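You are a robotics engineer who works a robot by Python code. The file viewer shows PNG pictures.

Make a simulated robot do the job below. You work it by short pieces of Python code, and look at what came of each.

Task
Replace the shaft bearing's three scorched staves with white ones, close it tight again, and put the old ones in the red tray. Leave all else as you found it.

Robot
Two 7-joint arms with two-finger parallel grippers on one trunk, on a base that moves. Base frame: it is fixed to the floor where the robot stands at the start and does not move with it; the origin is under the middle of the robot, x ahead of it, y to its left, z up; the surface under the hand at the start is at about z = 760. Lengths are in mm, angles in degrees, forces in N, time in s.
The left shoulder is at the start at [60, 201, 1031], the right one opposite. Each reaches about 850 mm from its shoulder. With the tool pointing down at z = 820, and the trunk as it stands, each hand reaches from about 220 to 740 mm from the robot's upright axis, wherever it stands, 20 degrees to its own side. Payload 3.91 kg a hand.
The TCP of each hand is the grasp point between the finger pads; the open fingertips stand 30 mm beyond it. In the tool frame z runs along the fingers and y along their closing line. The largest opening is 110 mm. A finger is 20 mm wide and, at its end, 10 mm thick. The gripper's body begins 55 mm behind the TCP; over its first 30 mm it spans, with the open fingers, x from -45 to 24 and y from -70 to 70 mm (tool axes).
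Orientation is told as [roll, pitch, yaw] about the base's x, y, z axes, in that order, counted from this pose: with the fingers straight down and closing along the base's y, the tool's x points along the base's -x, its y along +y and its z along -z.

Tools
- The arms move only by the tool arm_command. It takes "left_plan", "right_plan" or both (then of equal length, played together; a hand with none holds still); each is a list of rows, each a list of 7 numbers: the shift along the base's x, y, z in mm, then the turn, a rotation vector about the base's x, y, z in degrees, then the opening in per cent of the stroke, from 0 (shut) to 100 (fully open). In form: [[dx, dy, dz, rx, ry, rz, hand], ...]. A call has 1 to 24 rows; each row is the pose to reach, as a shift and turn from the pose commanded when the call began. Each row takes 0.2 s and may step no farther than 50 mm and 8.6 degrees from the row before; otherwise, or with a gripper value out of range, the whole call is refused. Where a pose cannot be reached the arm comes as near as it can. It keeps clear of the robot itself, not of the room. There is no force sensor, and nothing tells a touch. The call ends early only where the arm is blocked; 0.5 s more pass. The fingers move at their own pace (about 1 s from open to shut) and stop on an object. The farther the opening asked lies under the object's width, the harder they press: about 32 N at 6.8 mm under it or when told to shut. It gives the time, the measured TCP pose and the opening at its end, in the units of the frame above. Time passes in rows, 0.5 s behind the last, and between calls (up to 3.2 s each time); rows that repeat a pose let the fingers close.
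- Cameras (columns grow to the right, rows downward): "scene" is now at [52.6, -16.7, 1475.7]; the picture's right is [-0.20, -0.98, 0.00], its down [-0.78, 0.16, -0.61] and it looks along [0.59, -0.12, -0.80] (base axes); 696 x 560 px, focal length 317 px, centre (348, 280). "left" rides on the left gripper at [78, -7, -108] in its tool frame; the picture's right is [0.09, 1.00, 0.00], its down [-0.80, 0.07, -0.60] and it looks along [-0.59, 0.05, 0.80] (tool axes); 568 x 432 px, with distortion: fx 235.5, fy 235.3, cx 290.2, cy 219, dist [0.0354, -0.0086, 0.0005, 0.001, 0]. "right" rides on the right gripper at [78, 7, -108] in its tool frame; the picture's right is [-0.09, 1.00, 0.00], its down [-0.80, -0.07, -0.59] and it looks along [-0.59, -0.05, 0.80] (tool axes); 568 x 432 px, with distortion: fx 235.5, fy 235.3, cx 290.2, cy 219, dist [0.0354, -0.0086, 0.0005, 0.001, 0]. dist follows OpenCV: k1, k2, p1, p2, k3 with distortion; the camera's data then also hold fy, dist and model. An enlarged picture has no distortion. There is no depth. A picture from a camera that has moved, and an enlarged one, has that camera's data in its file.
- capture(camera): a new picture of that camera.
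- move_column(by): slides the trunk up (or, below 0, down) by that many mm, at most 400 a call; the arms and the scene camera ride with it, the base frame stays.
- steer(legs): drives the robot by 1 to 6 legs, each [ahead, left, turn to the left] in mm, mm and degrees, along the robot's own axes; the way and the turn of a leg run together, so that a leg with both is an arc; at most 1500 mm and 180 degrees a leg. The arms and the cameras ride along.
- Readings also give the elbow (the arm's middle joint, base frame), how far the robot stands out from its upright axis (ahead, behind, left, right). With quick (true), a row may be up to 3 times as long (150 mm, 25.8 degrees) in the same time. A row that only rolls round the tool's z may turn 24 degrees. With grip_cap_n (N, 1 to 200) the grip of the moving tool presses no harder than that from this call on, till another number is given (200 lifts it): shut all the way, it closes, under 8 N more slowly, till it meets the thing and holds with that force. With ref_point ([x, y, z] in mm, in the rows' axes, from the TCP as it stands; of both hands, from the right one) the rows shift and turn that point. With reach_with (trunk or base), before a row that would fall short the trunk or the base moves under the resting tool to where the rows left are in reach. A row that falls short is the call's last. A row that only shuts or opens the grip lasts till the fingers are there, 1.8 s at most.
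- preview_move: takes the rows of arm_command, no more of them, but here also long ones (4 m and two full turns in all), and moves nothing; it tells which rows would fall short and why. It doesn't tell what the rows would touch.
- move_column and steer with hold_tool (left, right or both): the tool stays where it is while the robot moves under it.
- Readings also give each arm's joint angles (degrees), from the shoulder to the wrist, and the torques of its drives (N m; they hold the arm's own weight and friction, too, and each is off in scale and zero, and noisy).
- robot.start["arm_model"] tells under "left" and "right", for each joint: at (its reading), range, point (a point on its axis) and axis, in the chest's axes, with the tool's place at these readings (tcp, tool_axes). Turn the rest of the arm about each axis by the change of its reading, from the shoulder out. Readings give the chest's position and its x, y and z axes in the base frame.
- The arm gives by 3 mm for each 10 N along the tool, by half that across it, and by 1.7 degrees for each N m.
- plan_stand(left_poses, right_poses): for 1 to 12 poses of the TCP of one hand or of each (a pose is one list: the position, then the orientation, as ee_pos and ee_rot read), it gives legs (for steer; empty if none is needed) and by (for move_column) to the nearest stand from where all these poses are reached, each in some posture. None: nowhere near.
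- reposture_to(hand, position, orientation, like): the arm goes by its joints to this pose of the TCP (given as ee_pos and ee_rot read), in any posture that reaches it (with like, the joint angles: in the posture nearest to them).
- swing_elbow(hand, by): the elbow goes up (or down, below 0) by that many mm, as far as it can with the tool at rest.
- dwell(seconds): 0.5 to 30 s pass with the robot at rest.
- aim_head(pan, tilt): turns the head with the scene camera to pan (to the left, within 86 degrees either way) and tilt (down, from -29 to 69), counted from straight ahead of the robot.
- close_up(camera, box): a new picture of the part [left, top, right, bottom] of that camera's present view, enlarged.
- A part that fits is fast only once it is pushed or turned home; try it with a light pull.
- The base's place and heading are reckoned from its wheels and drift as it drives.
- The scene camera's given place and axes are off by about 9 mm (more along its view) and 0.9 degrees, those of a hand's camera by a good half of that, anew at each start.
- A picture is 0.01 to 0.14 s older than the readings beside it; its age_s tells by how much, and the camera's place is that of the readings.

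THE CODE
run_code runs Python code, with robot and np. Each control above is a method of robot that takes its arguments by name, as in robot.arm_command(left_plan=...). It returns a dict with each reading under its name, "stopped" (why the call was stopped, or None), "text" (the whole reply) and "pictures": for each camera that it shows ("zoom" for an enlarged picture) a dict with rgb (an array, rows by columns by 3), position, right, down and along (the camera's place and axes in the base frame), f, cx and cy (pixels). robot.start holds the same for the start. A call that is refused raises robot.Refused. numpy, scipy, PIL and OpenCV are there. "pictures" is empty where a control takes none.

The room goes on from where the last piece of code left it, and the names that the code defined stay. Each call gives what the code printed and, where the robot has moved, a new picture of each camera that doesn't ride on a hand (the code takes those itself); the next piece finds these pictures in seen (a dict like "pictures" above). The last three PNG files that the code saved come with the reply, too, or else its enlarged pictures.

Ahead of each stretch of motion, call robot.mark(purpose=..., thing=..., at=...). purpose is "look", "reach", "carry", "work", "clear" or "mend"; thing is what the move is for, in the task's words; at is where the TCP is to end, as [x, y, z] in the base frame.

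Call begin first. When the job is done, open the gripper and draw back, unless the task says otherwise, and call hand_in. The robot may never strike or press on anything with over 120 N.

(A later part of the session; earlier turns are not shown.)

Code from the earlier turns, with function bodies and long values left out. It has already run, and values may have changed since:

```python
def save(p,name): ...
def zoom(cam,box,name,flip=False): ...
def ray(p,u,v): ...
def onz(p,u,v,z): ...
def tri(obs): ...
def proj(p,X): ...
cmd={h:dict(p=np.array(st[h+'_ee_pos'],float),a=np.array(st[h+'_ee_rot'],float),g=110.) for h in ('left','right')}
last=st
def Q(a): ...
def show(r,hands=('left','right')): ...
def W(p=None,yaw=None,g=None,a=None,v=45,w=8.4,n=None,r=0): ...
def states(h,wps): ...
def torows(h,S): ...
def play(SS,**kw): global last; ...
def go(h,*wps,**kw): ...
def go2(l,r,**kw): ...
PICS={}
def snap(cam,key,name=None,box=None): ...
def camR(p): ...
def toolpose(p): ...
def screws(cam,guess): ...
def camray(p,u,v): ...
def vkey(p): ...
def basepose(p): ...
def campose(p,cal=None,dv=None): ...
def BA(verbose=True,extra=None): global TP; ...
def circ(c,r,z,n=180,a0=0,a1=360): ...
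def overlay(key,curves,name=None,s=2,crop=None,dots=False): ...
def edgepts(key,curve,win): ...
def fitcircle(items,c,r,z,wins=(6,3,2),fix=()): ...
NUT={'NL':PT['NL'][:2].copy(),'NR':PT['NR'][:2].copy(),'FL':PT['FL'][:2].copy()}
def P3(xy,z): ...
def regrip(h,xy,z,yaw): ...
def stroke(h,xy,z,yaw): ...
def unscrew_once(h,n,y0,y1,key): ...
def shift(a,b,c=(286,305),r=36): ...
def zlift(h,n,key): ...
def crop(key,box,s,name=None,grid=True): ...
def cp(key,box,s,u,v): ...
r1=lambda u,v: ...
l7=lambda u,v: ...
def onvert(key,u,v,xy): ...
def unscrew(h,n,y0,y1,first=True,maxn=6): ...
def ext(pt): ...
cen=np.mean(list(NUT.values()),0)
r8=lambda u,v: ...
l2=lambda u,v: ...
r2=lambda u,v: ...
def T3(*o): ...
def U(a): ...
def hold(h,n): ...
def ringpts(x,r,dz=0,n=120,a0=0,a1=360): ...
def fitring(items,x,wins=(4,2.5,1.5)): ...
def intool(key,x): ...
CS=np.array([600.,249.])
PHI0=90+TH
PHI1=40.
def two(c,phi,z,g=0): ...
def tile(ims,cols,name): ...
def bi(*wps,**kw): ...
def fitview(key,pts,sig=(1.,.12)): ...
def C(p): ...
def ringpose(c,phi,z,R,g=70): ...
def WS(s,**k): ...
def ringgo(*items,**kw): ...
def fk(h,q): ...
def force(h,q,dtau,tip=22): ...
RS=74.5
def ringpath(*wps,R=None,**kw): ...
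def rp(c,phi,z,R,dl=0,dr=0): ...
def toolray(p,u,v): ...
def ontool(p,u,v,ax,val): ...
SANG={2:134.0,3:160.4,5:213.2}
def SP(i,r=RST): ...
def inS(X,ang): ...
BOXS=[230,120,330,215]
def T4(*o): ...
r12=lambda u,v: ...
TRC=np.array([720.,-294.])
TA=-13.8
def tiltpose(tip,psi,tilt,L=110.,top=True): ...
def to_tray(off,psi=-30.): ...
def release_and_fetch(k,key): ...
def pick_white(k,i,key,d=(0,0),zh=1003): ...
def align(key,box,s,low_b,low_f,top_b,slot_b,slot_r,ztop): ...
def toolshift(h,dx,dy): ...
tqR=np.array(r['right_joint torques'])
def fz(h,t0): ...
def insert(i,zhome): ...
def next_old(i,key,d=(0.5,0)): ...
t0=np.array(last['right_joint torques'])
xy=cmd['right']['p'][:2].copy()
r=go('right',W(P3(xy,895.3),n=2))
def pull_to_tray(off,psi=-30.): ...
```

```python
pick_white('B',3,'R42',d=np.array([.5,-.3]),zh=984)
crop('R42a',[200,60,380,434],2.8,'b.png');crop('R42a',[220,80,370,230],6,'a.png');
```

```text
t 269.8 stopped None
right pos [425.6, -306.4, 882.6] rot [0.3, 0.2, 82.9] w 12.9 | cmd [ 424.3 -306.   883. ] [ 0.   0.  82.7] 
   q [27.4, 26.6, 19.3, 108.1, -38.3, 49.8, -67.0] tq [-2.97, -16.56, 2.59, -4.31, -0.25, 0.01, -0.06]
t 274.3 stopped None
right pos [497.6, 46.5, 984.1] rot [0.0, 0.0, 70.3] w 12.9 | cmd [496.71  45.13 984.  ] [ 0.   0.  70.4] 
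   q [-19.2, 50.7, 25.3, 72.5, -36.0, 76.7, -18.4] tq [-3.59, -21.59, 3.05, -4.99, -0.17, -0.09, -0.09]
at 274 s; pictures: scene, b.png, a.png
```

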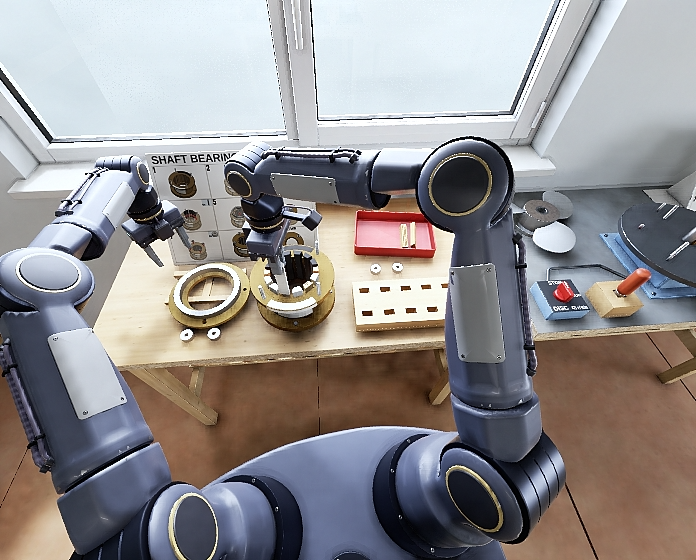

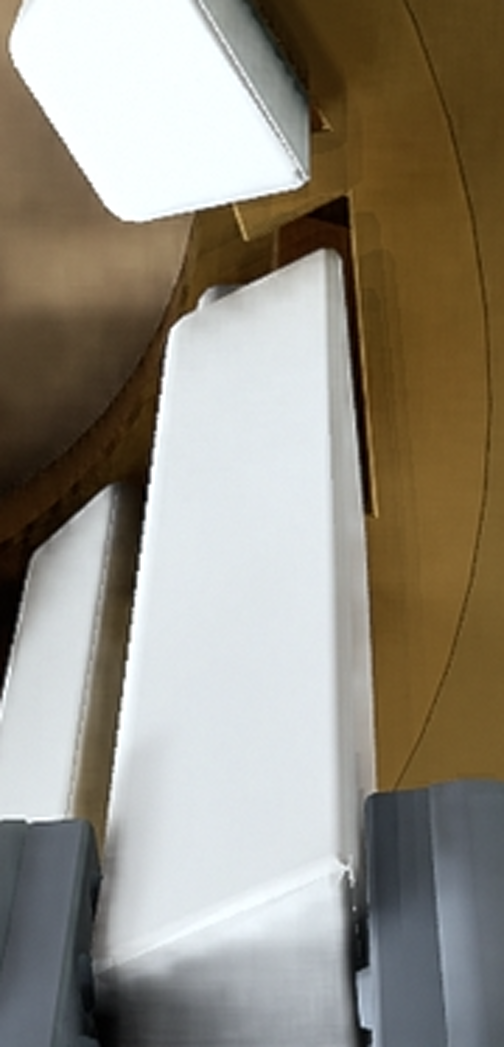

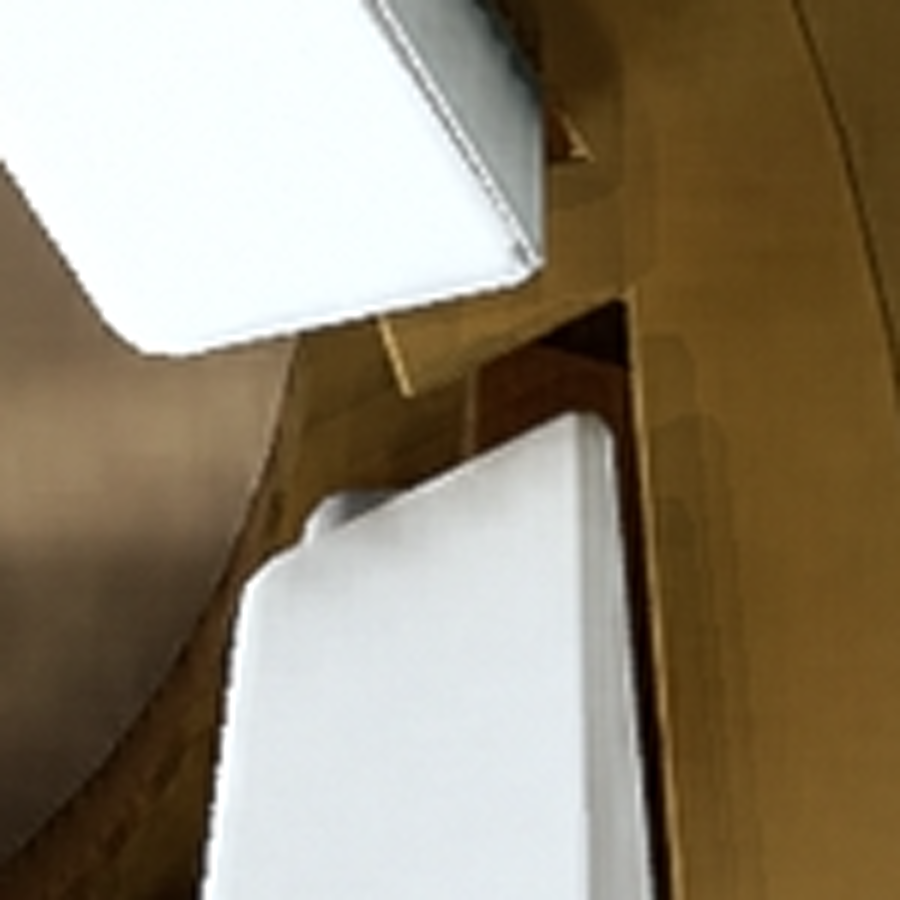

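```python
d=align('R42a',[220,80],6,(602,403),(250,580),((200+347/2.8-220)*6,(60+864/2.8-80)*6),(631,289),(408,396),15.3)
```

```text
tcp z 984.4 top [13.19  6.42 15.3 ] 
 low back [ 13.74   6.68 111.3 ] low face [  8.79  -6.33 111.3 ] 
 slot back [ 13.92   7.86 124.38] rib [ 10.87  -0.71 124.38] 
 slot-low [ 0.18  1.18 13.08]
at 274 s; pictures: none, as the robot has not moved
```

```python
xy=(cmd['right']['p']+toolshift('right',d[0]-1.4,d[1]-1.05))[:2]
r=go('right',W(P3(xy,974.5),v=5));show(r,['right'])
snap('right','R43a',None,[235,95,329,200])
ok=insert(3,893.3)
snap('right','R44a',None,BOXS);tile([crop('R43a',[220,80,370,230],2.9),PICS['R44a']['rgb']],2,'a.png')
```

```text
t 275.2 stopped None
right pos [496.7, 47.5, 973.4] rot [0.0, 0.0, 70.3] w 12.9 | cmd [497.    46.32 974.5 ] [ 0.   0.  70.4] 
   q [-19.1, 51.3, 25.0, 73.2, -36.3, 75.4, -18.1] tq [-3.74, -21.01, 3.13, -4.98, -0.27, -0.12, -0.02]
t 276.4 stopped None
right pos [496.5, 46.5, 963.0] rot [0.0, 0.0, 70.3] w 12.9 | cmd [497.    46.32 963.5 ] [ 0.   0.  70.4] 
   q [-18.7, 51.8, 24.6, 74.5, -36.7, 73.6, -17.7] tq [-3.69, -21.66, 3.63, -4.85, -0.19, -0.04, -0.03]
F [-0.6  -0.05  0.95] dz -0.5
t 278.5 stopped None
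right pos [497.2, 47.2, 892.9] rot [0.1, 0.0, 70.3] w 12.9 | cmd [497.    46.32 890.3 ] [ 0.   0.  70.4] 
   q [-16.7, 57.4, 23.0, 78.1, -40.4, 65.1, -15.4] tq [-3.08, -19.23, 2.43, -3.63, -0.29, -0.08, -0.09]
F [-0.22 -0.12 -4.65]
at 279 s; pictures: scene, a.png
```

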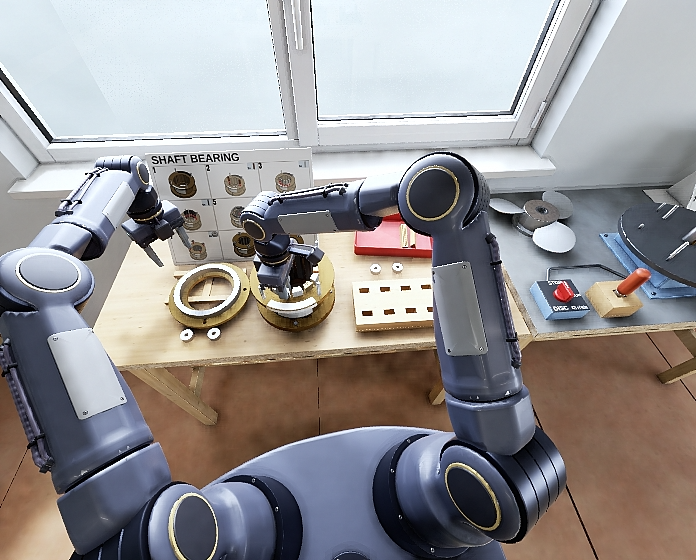

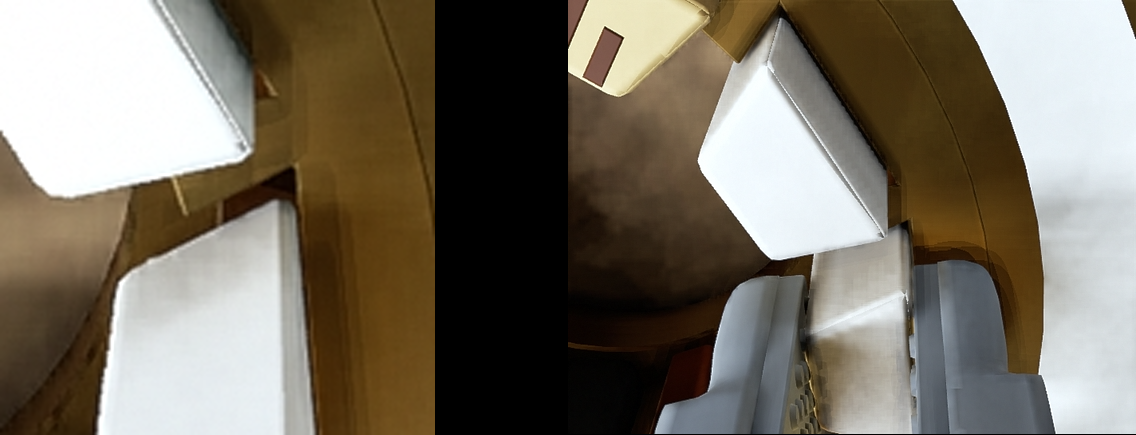

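```python
next_old(5,'R45',d=np.array([0.,0.]))
tile([PICS[k]['rgb'] for k in ('R45o','R45g')],2,'b.png')
w=last['right_gripper_width']
if 11.5<w<14:
    robot.mark(purpose='work',thing='pull the third scorched stave out',at=list(P3(SP(5),985)))
    pull_to_tray(48)
    snap('right','R46','a.png')
```

```text
t 282.7 stopped None
right pos [503.0, -5.7, 892.0] rot [0.4, -0.1, 123.1] w 13.1 | cmd [502.89  -6.7  892.3 ] [  0.    0.  123.2] 
   q [-5.0, 55.7, 32.5, 83.1, -48.8, 67.4, -67.6] tq [-4.17, -21.4, 4.41, -4.14, -0.22, 0.01, -0.03]
t 288.3 stopped None
right pos [692.5, -224.3, 837.4] rot [0.1, 55.0, 149.9] w 13.0 | cmd [ 691.52 -224.33  838.09] [  0.  55. 150.] 
   q [2.7, 62.5, 10.5, 81.3, -119.5, 49.9, -58.9] tq [-4.13, -22.98, 2.42, -3.99, -0.53, 0.22, -0.06]
at 288 s; pictures: scene, b.png, a.png
```

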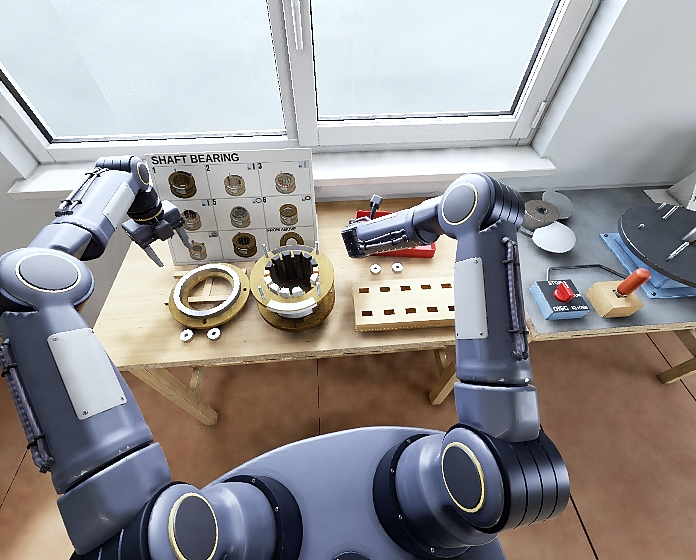

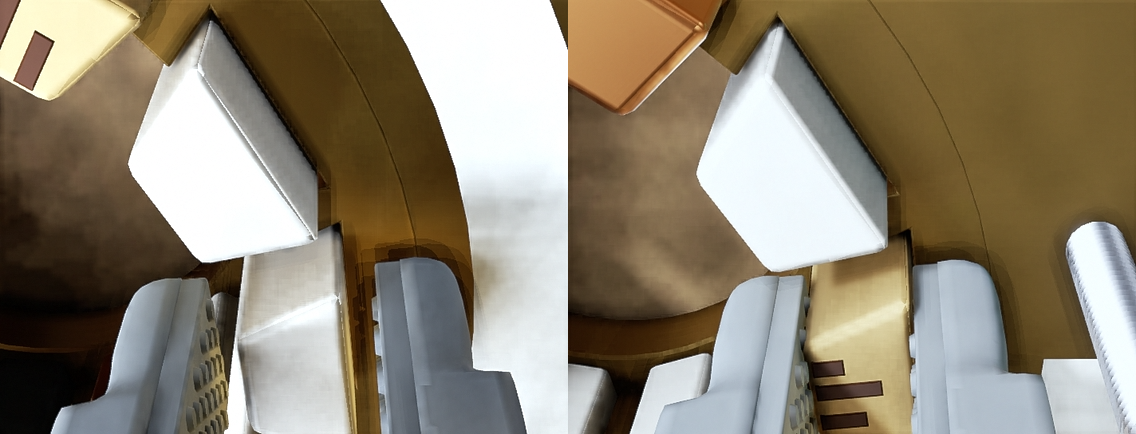

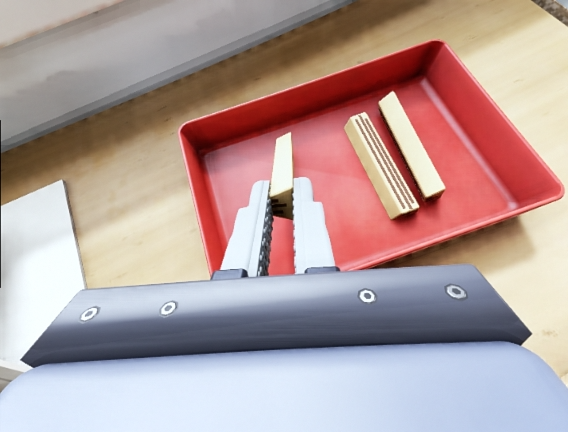

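```python
release_and_fetch('C','R47');print(last['right_elbow'])
```

```text
t 293.0 stopped None
right pos [479.6, -423.3, 915.0] rot [-0.1, -0.1, 82.8] w 25.8 | cmd [ 479.5 -423.7  915. ] [ 0.   0.  82.7] 
   q [41.0, 32.4, 26.9, 84.7, -37.2, 63.8, -85.2] tq [-3.28, -21.02, 3.2, -4.85, -0.3, -0.01, 0.0]
[195.8, -409.0, 1256.4]
at 293 s; pictures: scene, a.png
```

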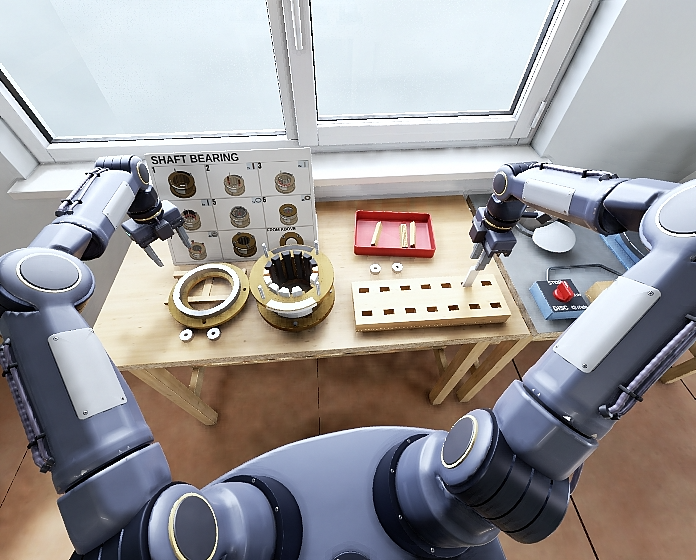

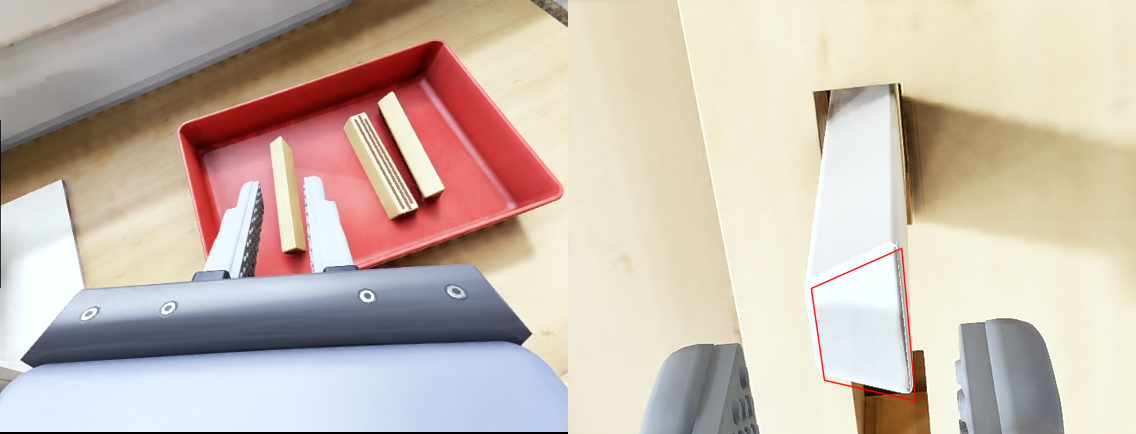

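```python
pick_white('C',5,'R48',d=np.array([.2,-1.6]),zh=984)
crop('R48a',[200,60,380,434],2.8,'b.png');crop('R48a',[220,80,370,230],6,'a.png');
```

```text
t 294.9 stopped None
right pos [479.9, -423.1, 884.5] rot [0.0, -0.2, 82.7] w 12.9 | cmd [ 479.7 -425.3  883. ] [ 0.   0.  82.7] 
   q [41.3, 35.2, 25.4, 85.9, -38.8, 60.0, -84.3] tq [-3.35, -21.04, 3.26, -4.9, -0.18, -0.06, -0.03]
t 299.7 stopped None
right pos [503.9, -7.4, 982.5] rot [-0.1, -0.3, 123.2] w 12.9 | cmd [502.89  -6.7  984.  ] [  0.    0.  123.2] 
   q [-6.2, 48.9, 37.9, 77.7, -44.5, 79.0, -70.6] tq [-3.85, -20.99, 4.47, -4.68, -0.16, -0.06, -0.05]
at 300 s; pictures: scene, b.png, a.png
```

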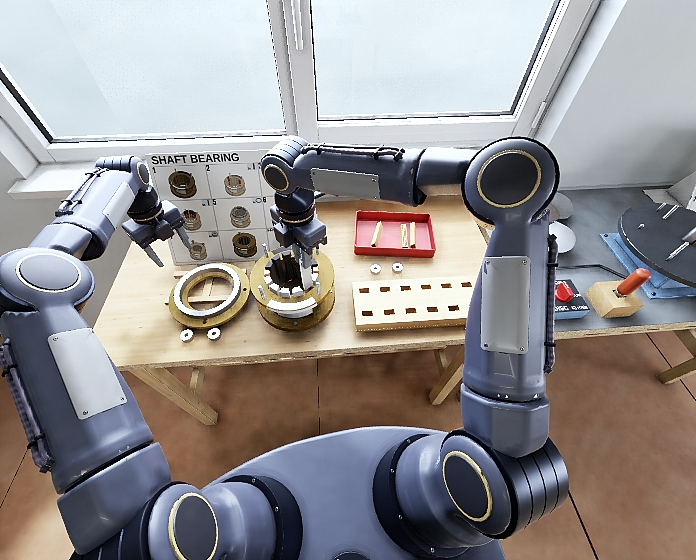

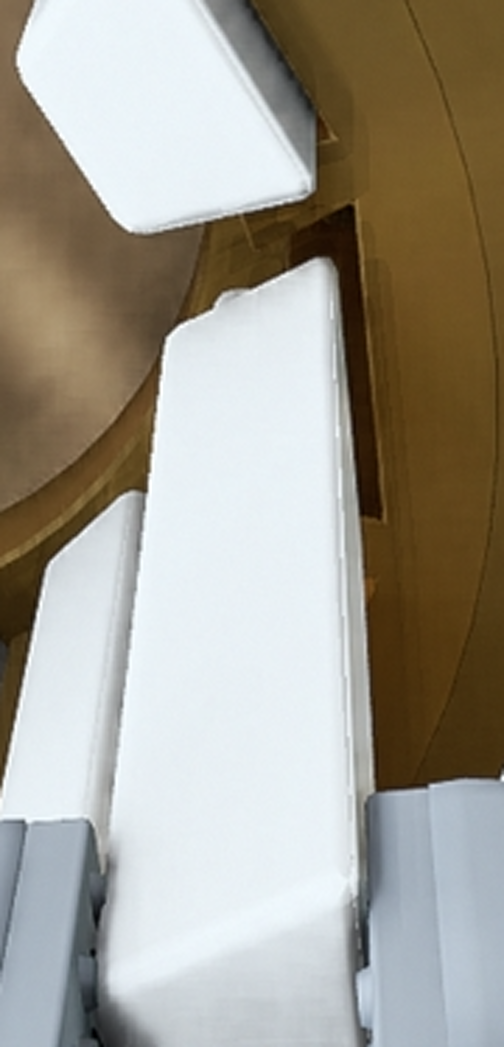

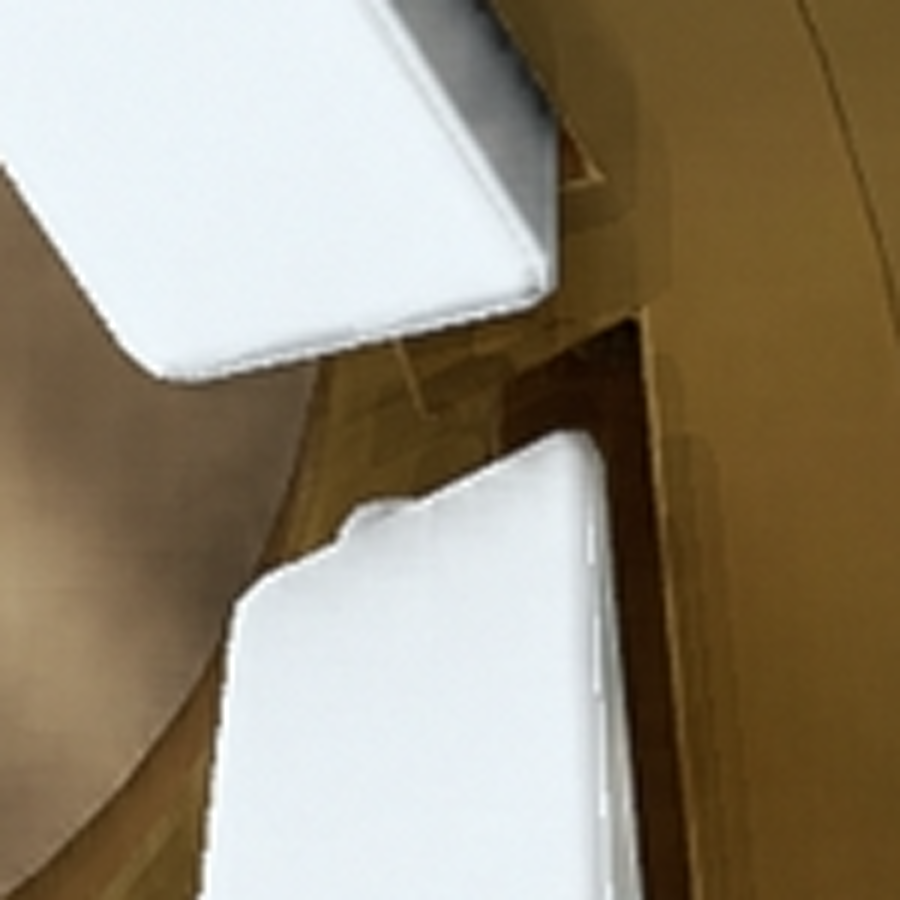

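```python
print(basepose(PICS['R48g'])[0])
d=align('R48a',[220,80],6,(590,422),(242,598),((200+348/2.8-220)*6,(60+874/2.8-80)*6),(645,309),(425,415),16.2)
```

```text
[ 479.56 -423.55  884.4 ]
tcp z 983.5 top [12.18  6.39 16.2 ] 
 low back [ 12.88   6.18 112.2 ] low face [  7.91  -6.78 112.2 ] 
 slot back [ 13.43   8.31 123.46] rib [ 10.41  -0.12 123.46] 
 slot-low [ 0.55  2.13 11.26]
at 300 s; pictures: none, as the robot has not moved
```

```python
xy=(cmd['right']['p']+toolshift('right',d[0]-1.4,d[1]-1.05))[:2]
r=go('right',W(P3(xy,975.8),v=4.5));show(r,['right'])
snap('right','R49a',None,[235,95,329,200])
ok=insert(5,893.6)
snap('right','R50a',None,BOXS);tile([crop('R49a',[220,80,370,230],2.9),PICS['R50a']['rgb']],2,'a.png')
```

```text
t 300.5 stopped None
right pos [500.7, -6.7, 976.3] rot [-0.1, -0.3, 123.2] w 12.9 | cmd [501.52  -6.58 975.8 ] [  0.    0.  123.2] 
   q [-5.9, 49.2, 37.6, 79.1, -44.8, 77.6, -70.0] tq [-3.65, -19.8, 4.09, -5.2, -0.24, 0.08, -0.09]
t 301.6 stopped None
right pos [500.7, -7.7, 965.3] rot [-0.1, -0.2, 123.2] w 12.9 | cmd [501.52  -6.58 964.8 ] [  0.    0.  123.2] 
   q [-5.7, 50.0, 37.0, 79.7, -45.4, 76.3, -69.7] tq [-4.21, -19.75, 4.15, -4.62, -0.24, -0.15, -0.05]
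F [ 0.34  0.94 -1.43] dz 0.5
t 304.0 stopped None
right pos [501.9, -7.2, 893.7] rot [-0.1, -0.1, 123.1] w 12.9 | cmd [501.52  -6.58 890.6 ] [  0.    0.  123.2] 
   q [-4.0, 55.8, 34.2, 83.6, -50.4, 67.8, -66.7] tq [-3.61, -15.27, 2.78, -3.01, -0.09, -0.24, -0.07]
F [-0.11  1.86 -9.87]
at 304 s; pictures: scene, a.png
```

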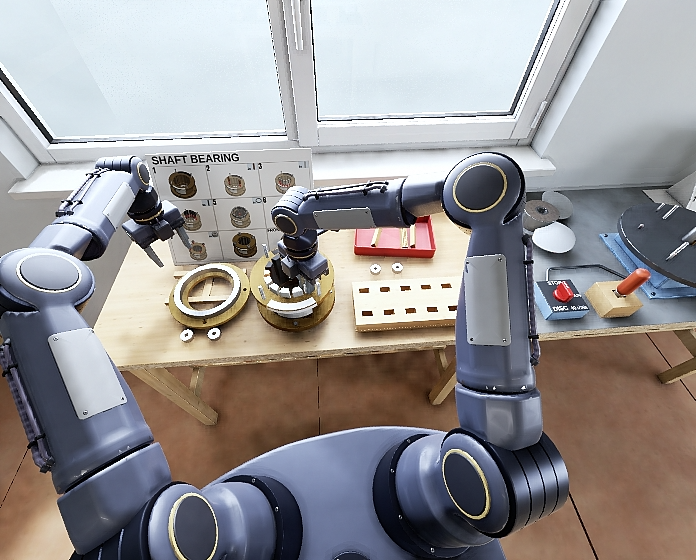

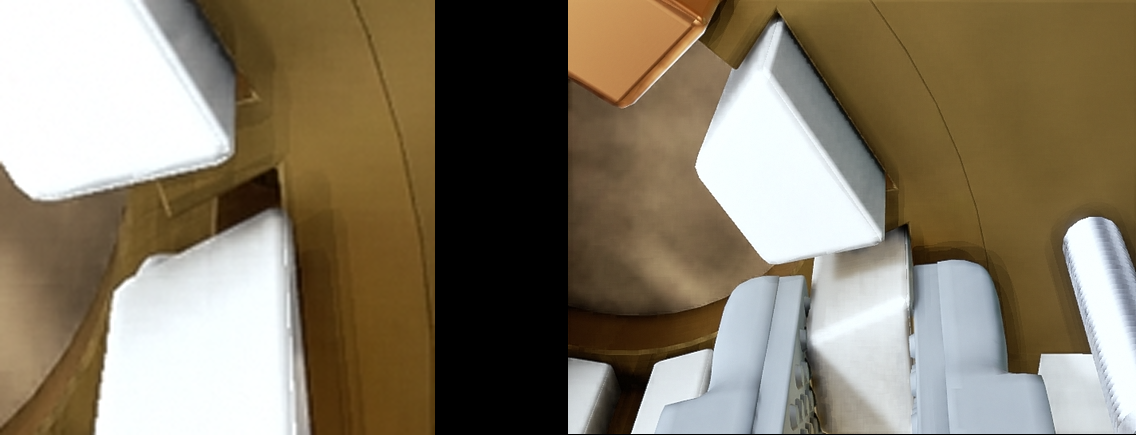

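```python
snap('scene','S50',None,[150,240,266,340]);snap('left','L40')
ZRT=782.3+18
o=fitcircle([('L36',20,60),('R27',200,240),('L40',0,80)],(600,251),82.7,ZRT,wins=(4,2,1.5),fix=(2,3));print(o)
i=fitcircle([('L36',20,60),('R27',200,240),('L40',10,70)],(600,251),69,ZRT,wins=(4,2,1.5),fix=(2,3));print(i)
cv=[circ(i[0],82.7,ZRT),circ(i[0],69,ZRT),circ(CS,104,782.3)]
tile([overlay(k,cv,s=2,crop=[140,120,440,280]) for k in ('L36','R27','L40')],2,'a.png');overlay('S50',cv,'b.png',1.3);
```

```text
(array([600.22, 250.89,  82.7 , 800.3 ]), 0.2557695623010474, 38)
(array([598.92, 249.88,  69.  , 800.3 ]), 0.1218619549254214, 37)
at 304 s; pictures: a.png, b.png
```

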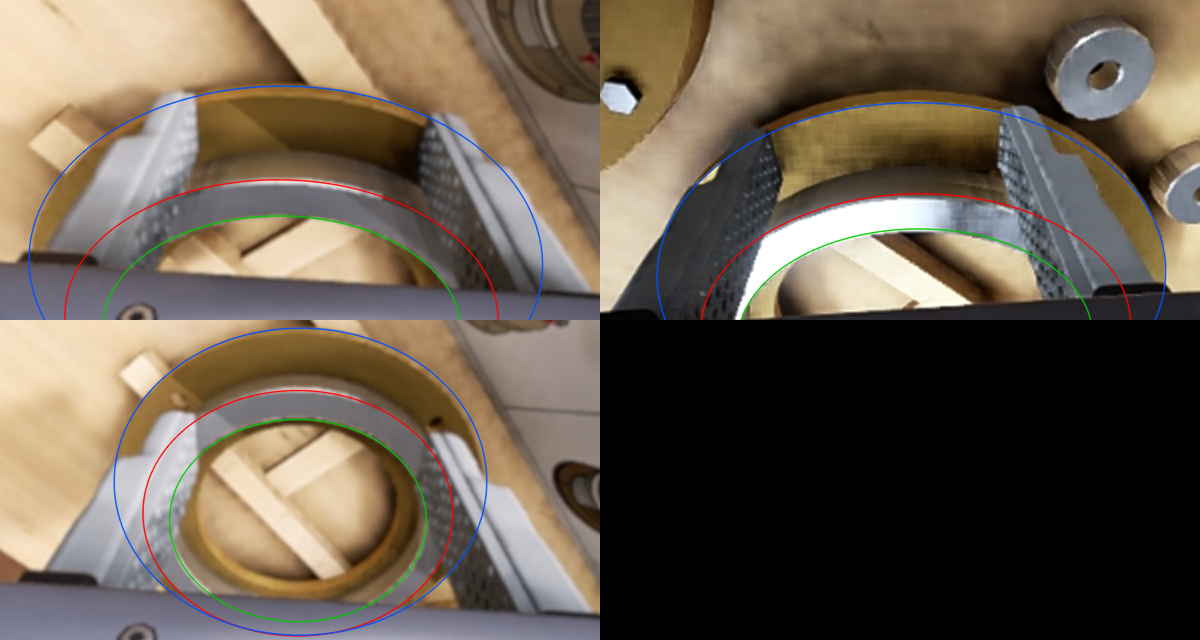

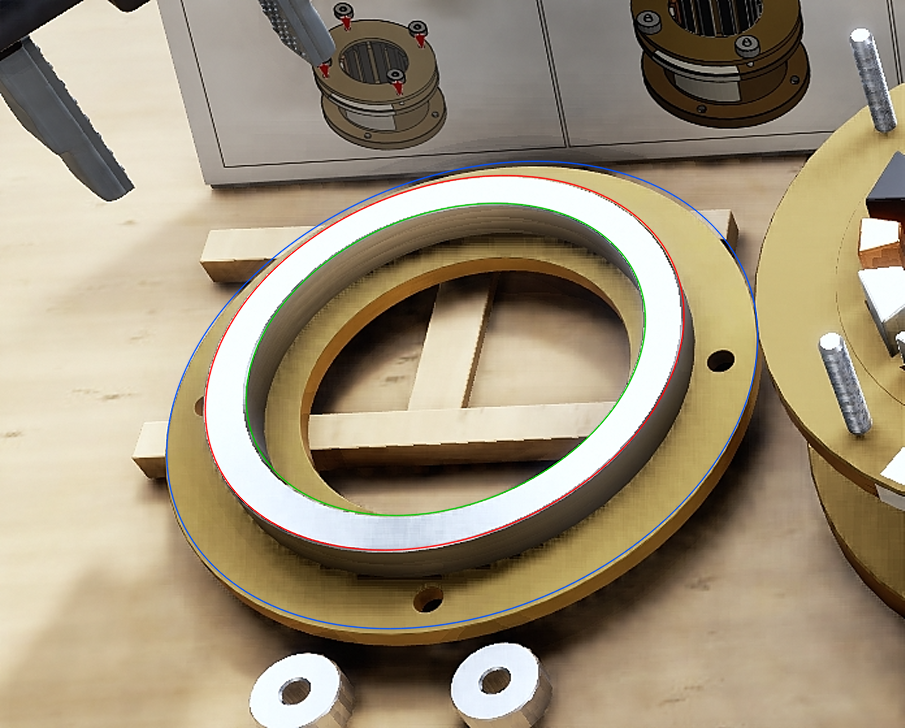

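```python
RC2=np.array([599.5,250.3])
xy=cmd['right']['p'][:2].copy()
robot.mark(purpose='clear',thing='let go of the white stave',at=list(P3(xy,950)))
r=go('right',W(P3(xy,894)),W(g=21));snap('right','R51',None,BOXS)
a=ringpose(RC2,PHI1,850,90.5);b=ringpose(RC2,PHI1,814.3,90)
robot.mark(purpose='reach',thing='steel ring, with both hands',at=list(b['right'][:3]))
SRp=states('right',[W(P3(xy,962),v=22,r=25),W([527,180,962],yaw=PHI1,g=70,v=30,r=35),WS(a['right'],v=30,r=10),WS(b['right'],v=12)])
SLp=states('left',[WS(a['left'],v=18,r=10),WS(b['left'],v=12)])
r=play({'left':hold('left',len(SRp)-len(SLp))+SLp,'right':SRp});show(r)
tqL=np.array(r['left_joint torques']);tqR=np.array(r['right_joint torques'])
snap('left','L41');snap('right','R52')
cv=[circ(RC2,82.7,ZRT),circ(RC2,69,ZRT)]
tile([overlay(k,cv,s=2,crop=[140,120,440,280]) for k in ('L41','R52')]+[PICS['R51']['rgb']],2,'a.png')
```

```text
t 309.1 stopped None
left pos [668.8, 308.1, 814.3] rot [0.1, -0.2, -139.8] w 69.5 | cmd [668.44 308.15 814.3 ] [   0.    0. -140.] 
   q [17.4, 71.2, 25.6, 37.5, -45.8, 75.1, -136.0] tq [-7.28, -25.77, 2.41, -3.54, -0.14, -0.16, 0.02]
right pos [530.8, 193.1, 813.2] rot [0.1, 0.1, 39.8] w 70.1 | cmd [530.56 192.45 814.3 ] [ 0.  0. 40.] 
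   q [-31.5, 85.8, 19.4, 39.6, -37.5, 72.3, 12.4] tq [-4.07, -28.05, 1.65, -4.95, -0.21, -0.09, -0.04]
at 309 s; pictures: scene, a.png
```

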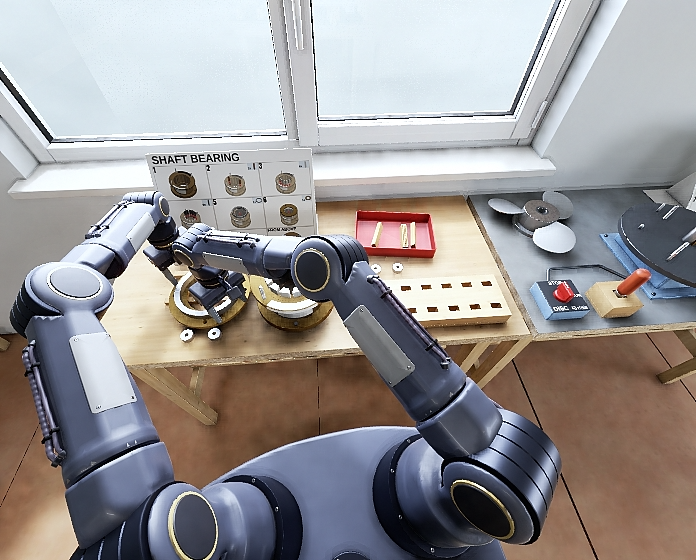

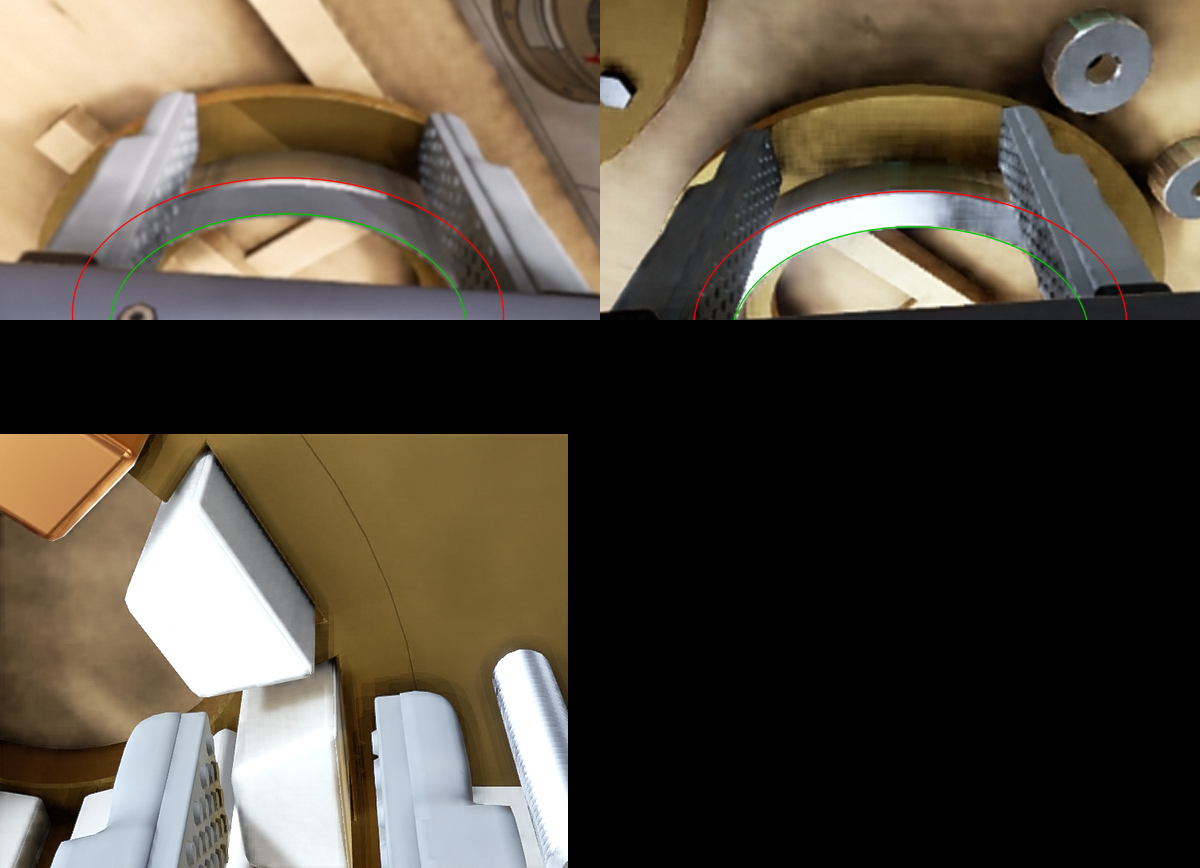

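```python
r=ringgo((rp(RC2,PHI1,814.3,RS,-.5,1.5),dict(n=5)));show(r)
for h,t0 in (('left',tqL),('right',tqR)): print(h,fz(h,t0))
snap('left','L42');snap('right','R53')
robot.mark(purpose='carry',thing='steel ring back around the staves',at=list(ringpose(cen,PHI0,892,84)['left'][:3]))
r=ringgo((rp(RC2,PHI1,830,RS,-.5,1.5),dict(n=3)));show(r)
for h,t0 in (('left',tqL),('right',tqR)): print(h,fz(h,t0))
snap('left','L43');snap('right','R54')
tile([crop(k,[140,120,440,280],2) for k in ('L42','R53','L43','R54')],2,'a.png')
```

```text
t 310.4 stopped None
left pos [663.6, 307.8, 816.0] rot [0.1, 1.4, -139.0] w 69.9 | cmd [656.57 298.19 813.8 ] [   0.    0. -140.] 
   q [18.0, 68.7, 25.0, 42.9, -46.5, 71.8, -132.7] tq [-13.08, -17.09, 6.38, 2.54, 4.73, 4.08, -0.23]
right pos [536.0, 199.8, 815.2] rot [0.3, 1.5, 40.2] w 70.5 | cmd [542.43 202.41 815.8 ] [ 0.  0. 40.] 
   q [-32.8, 89.1, 19.7, 32.2, -36.8, 77.0, 9.7] tq [-4.38, -32.79, 1.78, -11.42, -1.12, -5.62, 0.0]
left [-20.55 -18.34   4.84]
right [19.11 15.64 -2.28]
t 311.4 stopped None
left pos [662.7, 307.8, 829.5] rot [0.2, 1.8, -138.9] w 70.1 | cmd [656.57 298.19 829.5 ] [   0.    0. -140.] 
   q [18.2, 66.9, 26.8, 44.1, -47.9, 73.1, -131.7] tq [-12.94, -16.75, 7.2, 2.73, 5.0, 4.25, -0.26]
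right pos [534.1, 199.3, 826.3] rot [0.2, 1.9, 40.2] w 70.6 | cmd [542.43 202.41 831.5 ] [ 0.  0. 40.] 
   q [-33.2, 87.8, 19.8, 32.2, -36.4, 78.5, 9.7] tq [-4.54, -37.1, 1.95, -12.39, -1.2, -5.46, 0.0]
left [-21.71 -19.12   4.89]
right [19.08 14.78  3.87]
at 311 s; pictures: scene, a.png
```

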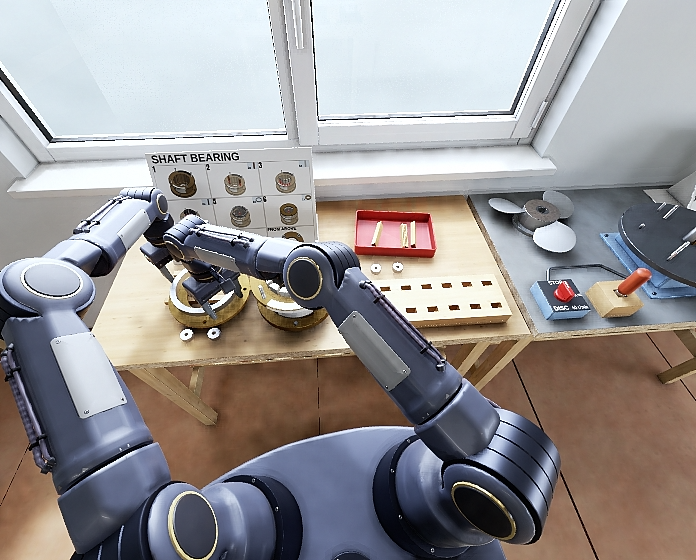

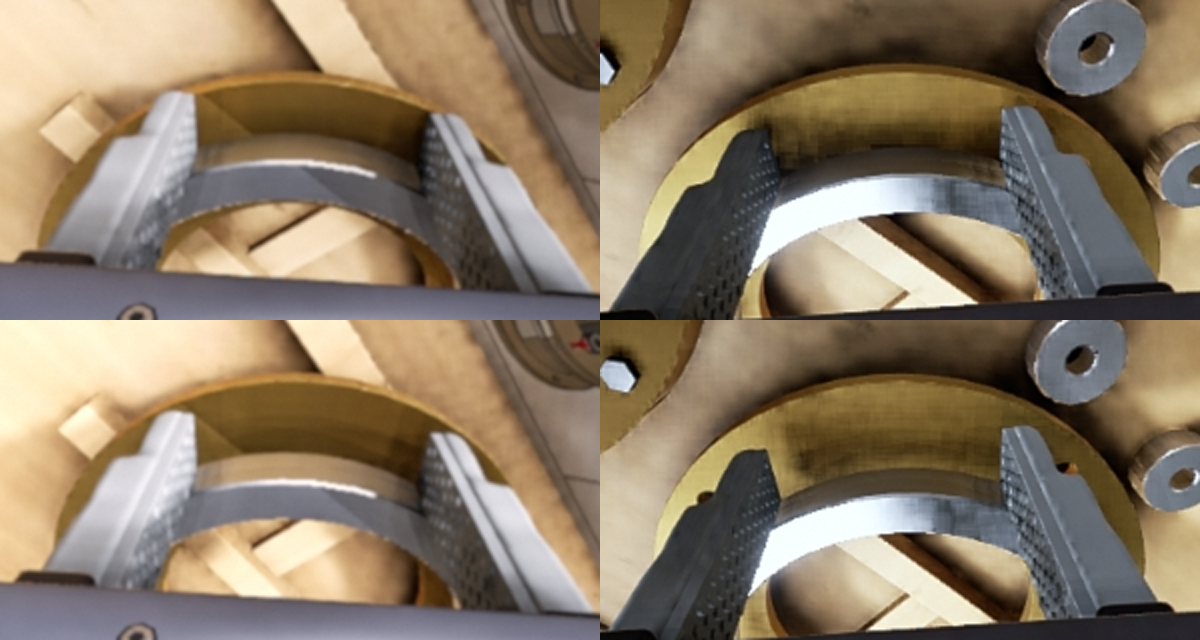

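```python
cmd['obj']=dict(p=P3(RC2,830),a=np.array([0,0,PHI1]),g=70.)
DZ={'left':-.5,'right':1.5}
def ringpath(*wps,R=None,**kw):
    S=states('obj',wps);SS={'left':[],'right':[]}
    for s in S:
        q=rp(s[:2],s[5],s[2],R or RS,DZ['left'],DZ['right'])
        for h in SS: SS[h].append(q[h])
    r=play(SS,**kw);s=S[-1];cmd['obj'].update(p=s[:3].copy(),a=s[3:6].copy(),g=float(s[6]));return r
c0=cen+[-1.2,-.7]
r=ringpath(W(P3(RC2,962),v=18,r=25),W(P3(c0,962),yaw=PHI0,v=20,w=4,r=12),W(P3(c0,944),v=9));show(r)
print('mid',(np.array(r['left_ee_pos'])+np.array(r['right_ee_pos']))/2)
snap('left','L44');snap('right','R55');snap('scene','S51',None,[232,215,348,320]);snap('left','L44a',None,[170,110,410,260]);snap('right','R55a',None,[170,120,410,270])
crop('S51',[0,0,696,560],1.6,'b.png');tile([PICS[k]['rgb'] for k in ('L44a','R55a')],2,'a.png')
```

```text
t 315.9 stopped None
left pos [561.2, 108.7, 942.4] rot [-0.4, 0.8, -95.7] w 71.0 | cmd [559.11  98.77 943.5 ] [  0.    0.  -96.4] 
   q [-2.0, 48.3, 22.3, 73.5, -38.4, 72.6, -61.6] tq [-15.92, -15.46, 12.1, -2.56, 4.53, -1.59, -0.07]
right pos [542.2, -58.0, 944.3] rot [0.4, 0.9, 83.5] w 71.1 | cmd [542.5 -49.3 945.5] [ 0.   0.  83.6] 
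   q [-4.0, 50.6, 28.7, 75.1, -42.5, 74.4, -40.5] tq [-9.3, -19.11, 10.79, -6.39, 1.33, -3.14, 0.07]
mid [551.7   25.35 943.35]
at 316 s; pictures: scene, b.png, a.png
```

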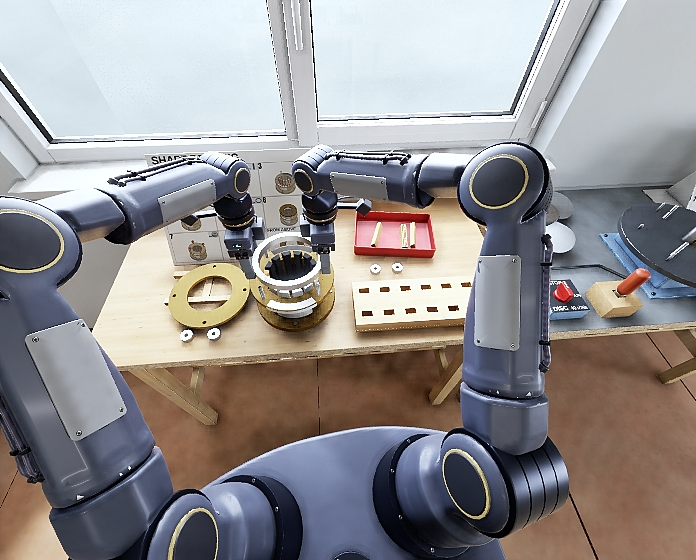

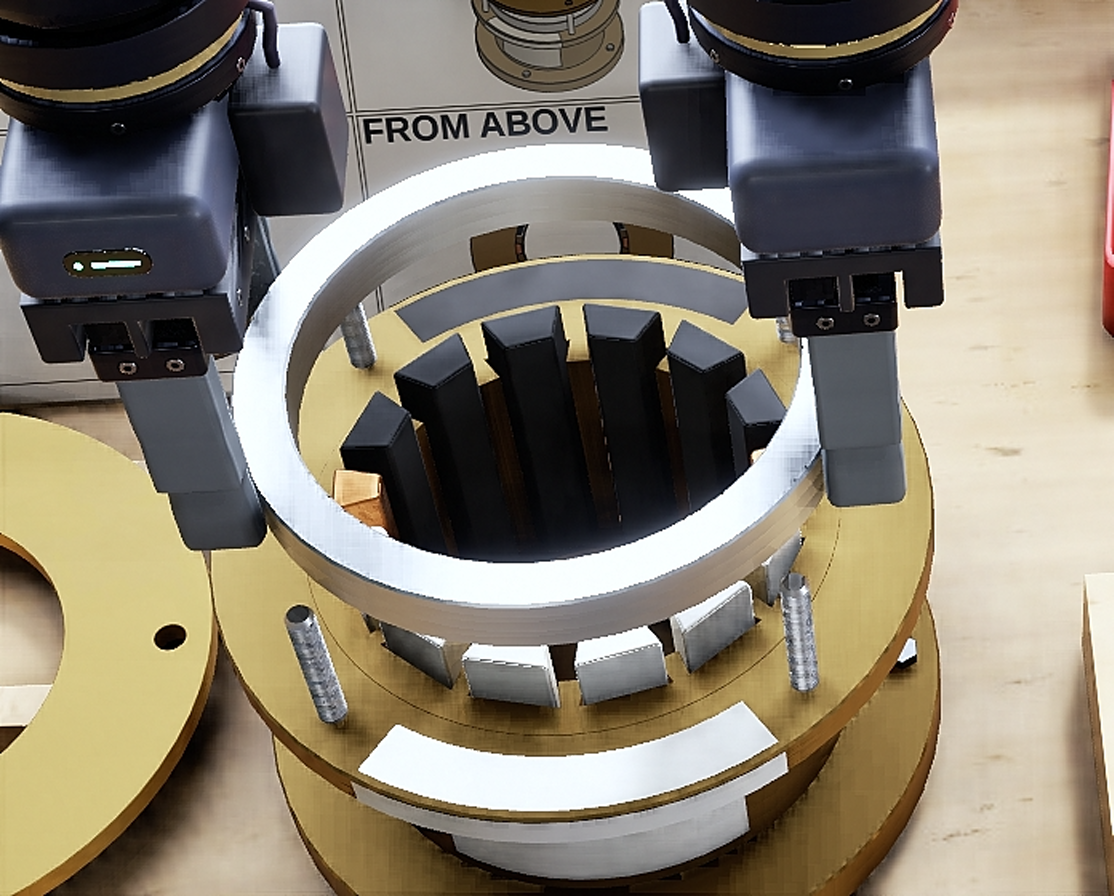

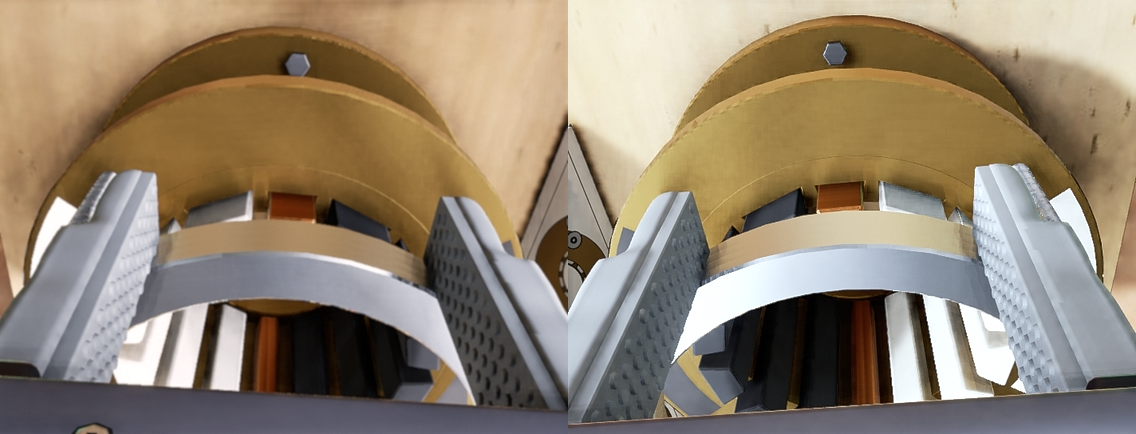

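```python
r=ringpath(W(P3(c0,915),v=7));show(r)
mid=(np.array(r['left_ee_pos'])+np.array(r['right_ee_pos']))/2;print('mid',mid)
tqL2=np.array(r['left_joint torques']);tqR2=np.array(r['right_joint torques'])
snap('left','L45');snap('right','R56');snap('scene','S52',None,[232,215,348,320]);snap('left','L45a',None,[170,110,410,260]);snap('right','R56a',None,[170,120,410,270])
zt=mid[2]-14.3
o=fitcircle([('S52',-20,30),('S52',140,205),('L45a',65,105),('R56a',245,285)],mid[:2],82.5,zt,wins=(4,2,1.5),fix=(2,));print(o)
i=fitcircle([('S52',-20,70),('S52',100,230),('L45a',65,105),('R56a',245,285)],mid[:2],69.2,zt,wins=(4,2,1.5),fix=(2,));print(i)
cv=[circ(i[0],82.5,i[0][3]),circ(i[0],69.2,i[0][3]),circ(cen,104,860)]+[circ(NUT[n],2.8,905.9) for n in NUT]
overlay('S52',cv,'b.png',1.6);tile([overlay(k,cv,s=1) for k in ('L45a','R56a')],2,'a.png')
```

```text
t 317.4 stopped None
left pos [561.2, 108.0, 911.9] rot [-0.4, 1.0, -95.6] w 71.0 | cmd [559.11  98.77 914.5 ] [  0.    0.  -96.4] 
   q [-0.9, 50.6, 22.4, 74.9, -40.3, 69.4, -60.2] tq [-16.41, -16.27, 13.2, -1.96, 4.83, -1.7, -0.16]
right pos [542.2, -59.2, 915.8] rot [0.3, 1.0, 83.5] w 71.1 | cmd [542.5 -49.3 916.5] [ 0.   0.  83.6] 
   q [-3.4, 52.7, 27.5, 76.4, -43.7, 71.0, -39.9] tq [-9.87, -18.73, 11.4, -6.17, 1.29, -3.61, 0.18]
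mid [551.7   24.4  913.85]
(array([552.38,  25.2 ,  82.5 , 899.12]), 0.08625933087016335, 48)
(array([552.47,  24.1 ,  69.2 , 898.72]), 0.12582755479852636, 79)
at 317 s; pictures: scene, b.png, a.png
```

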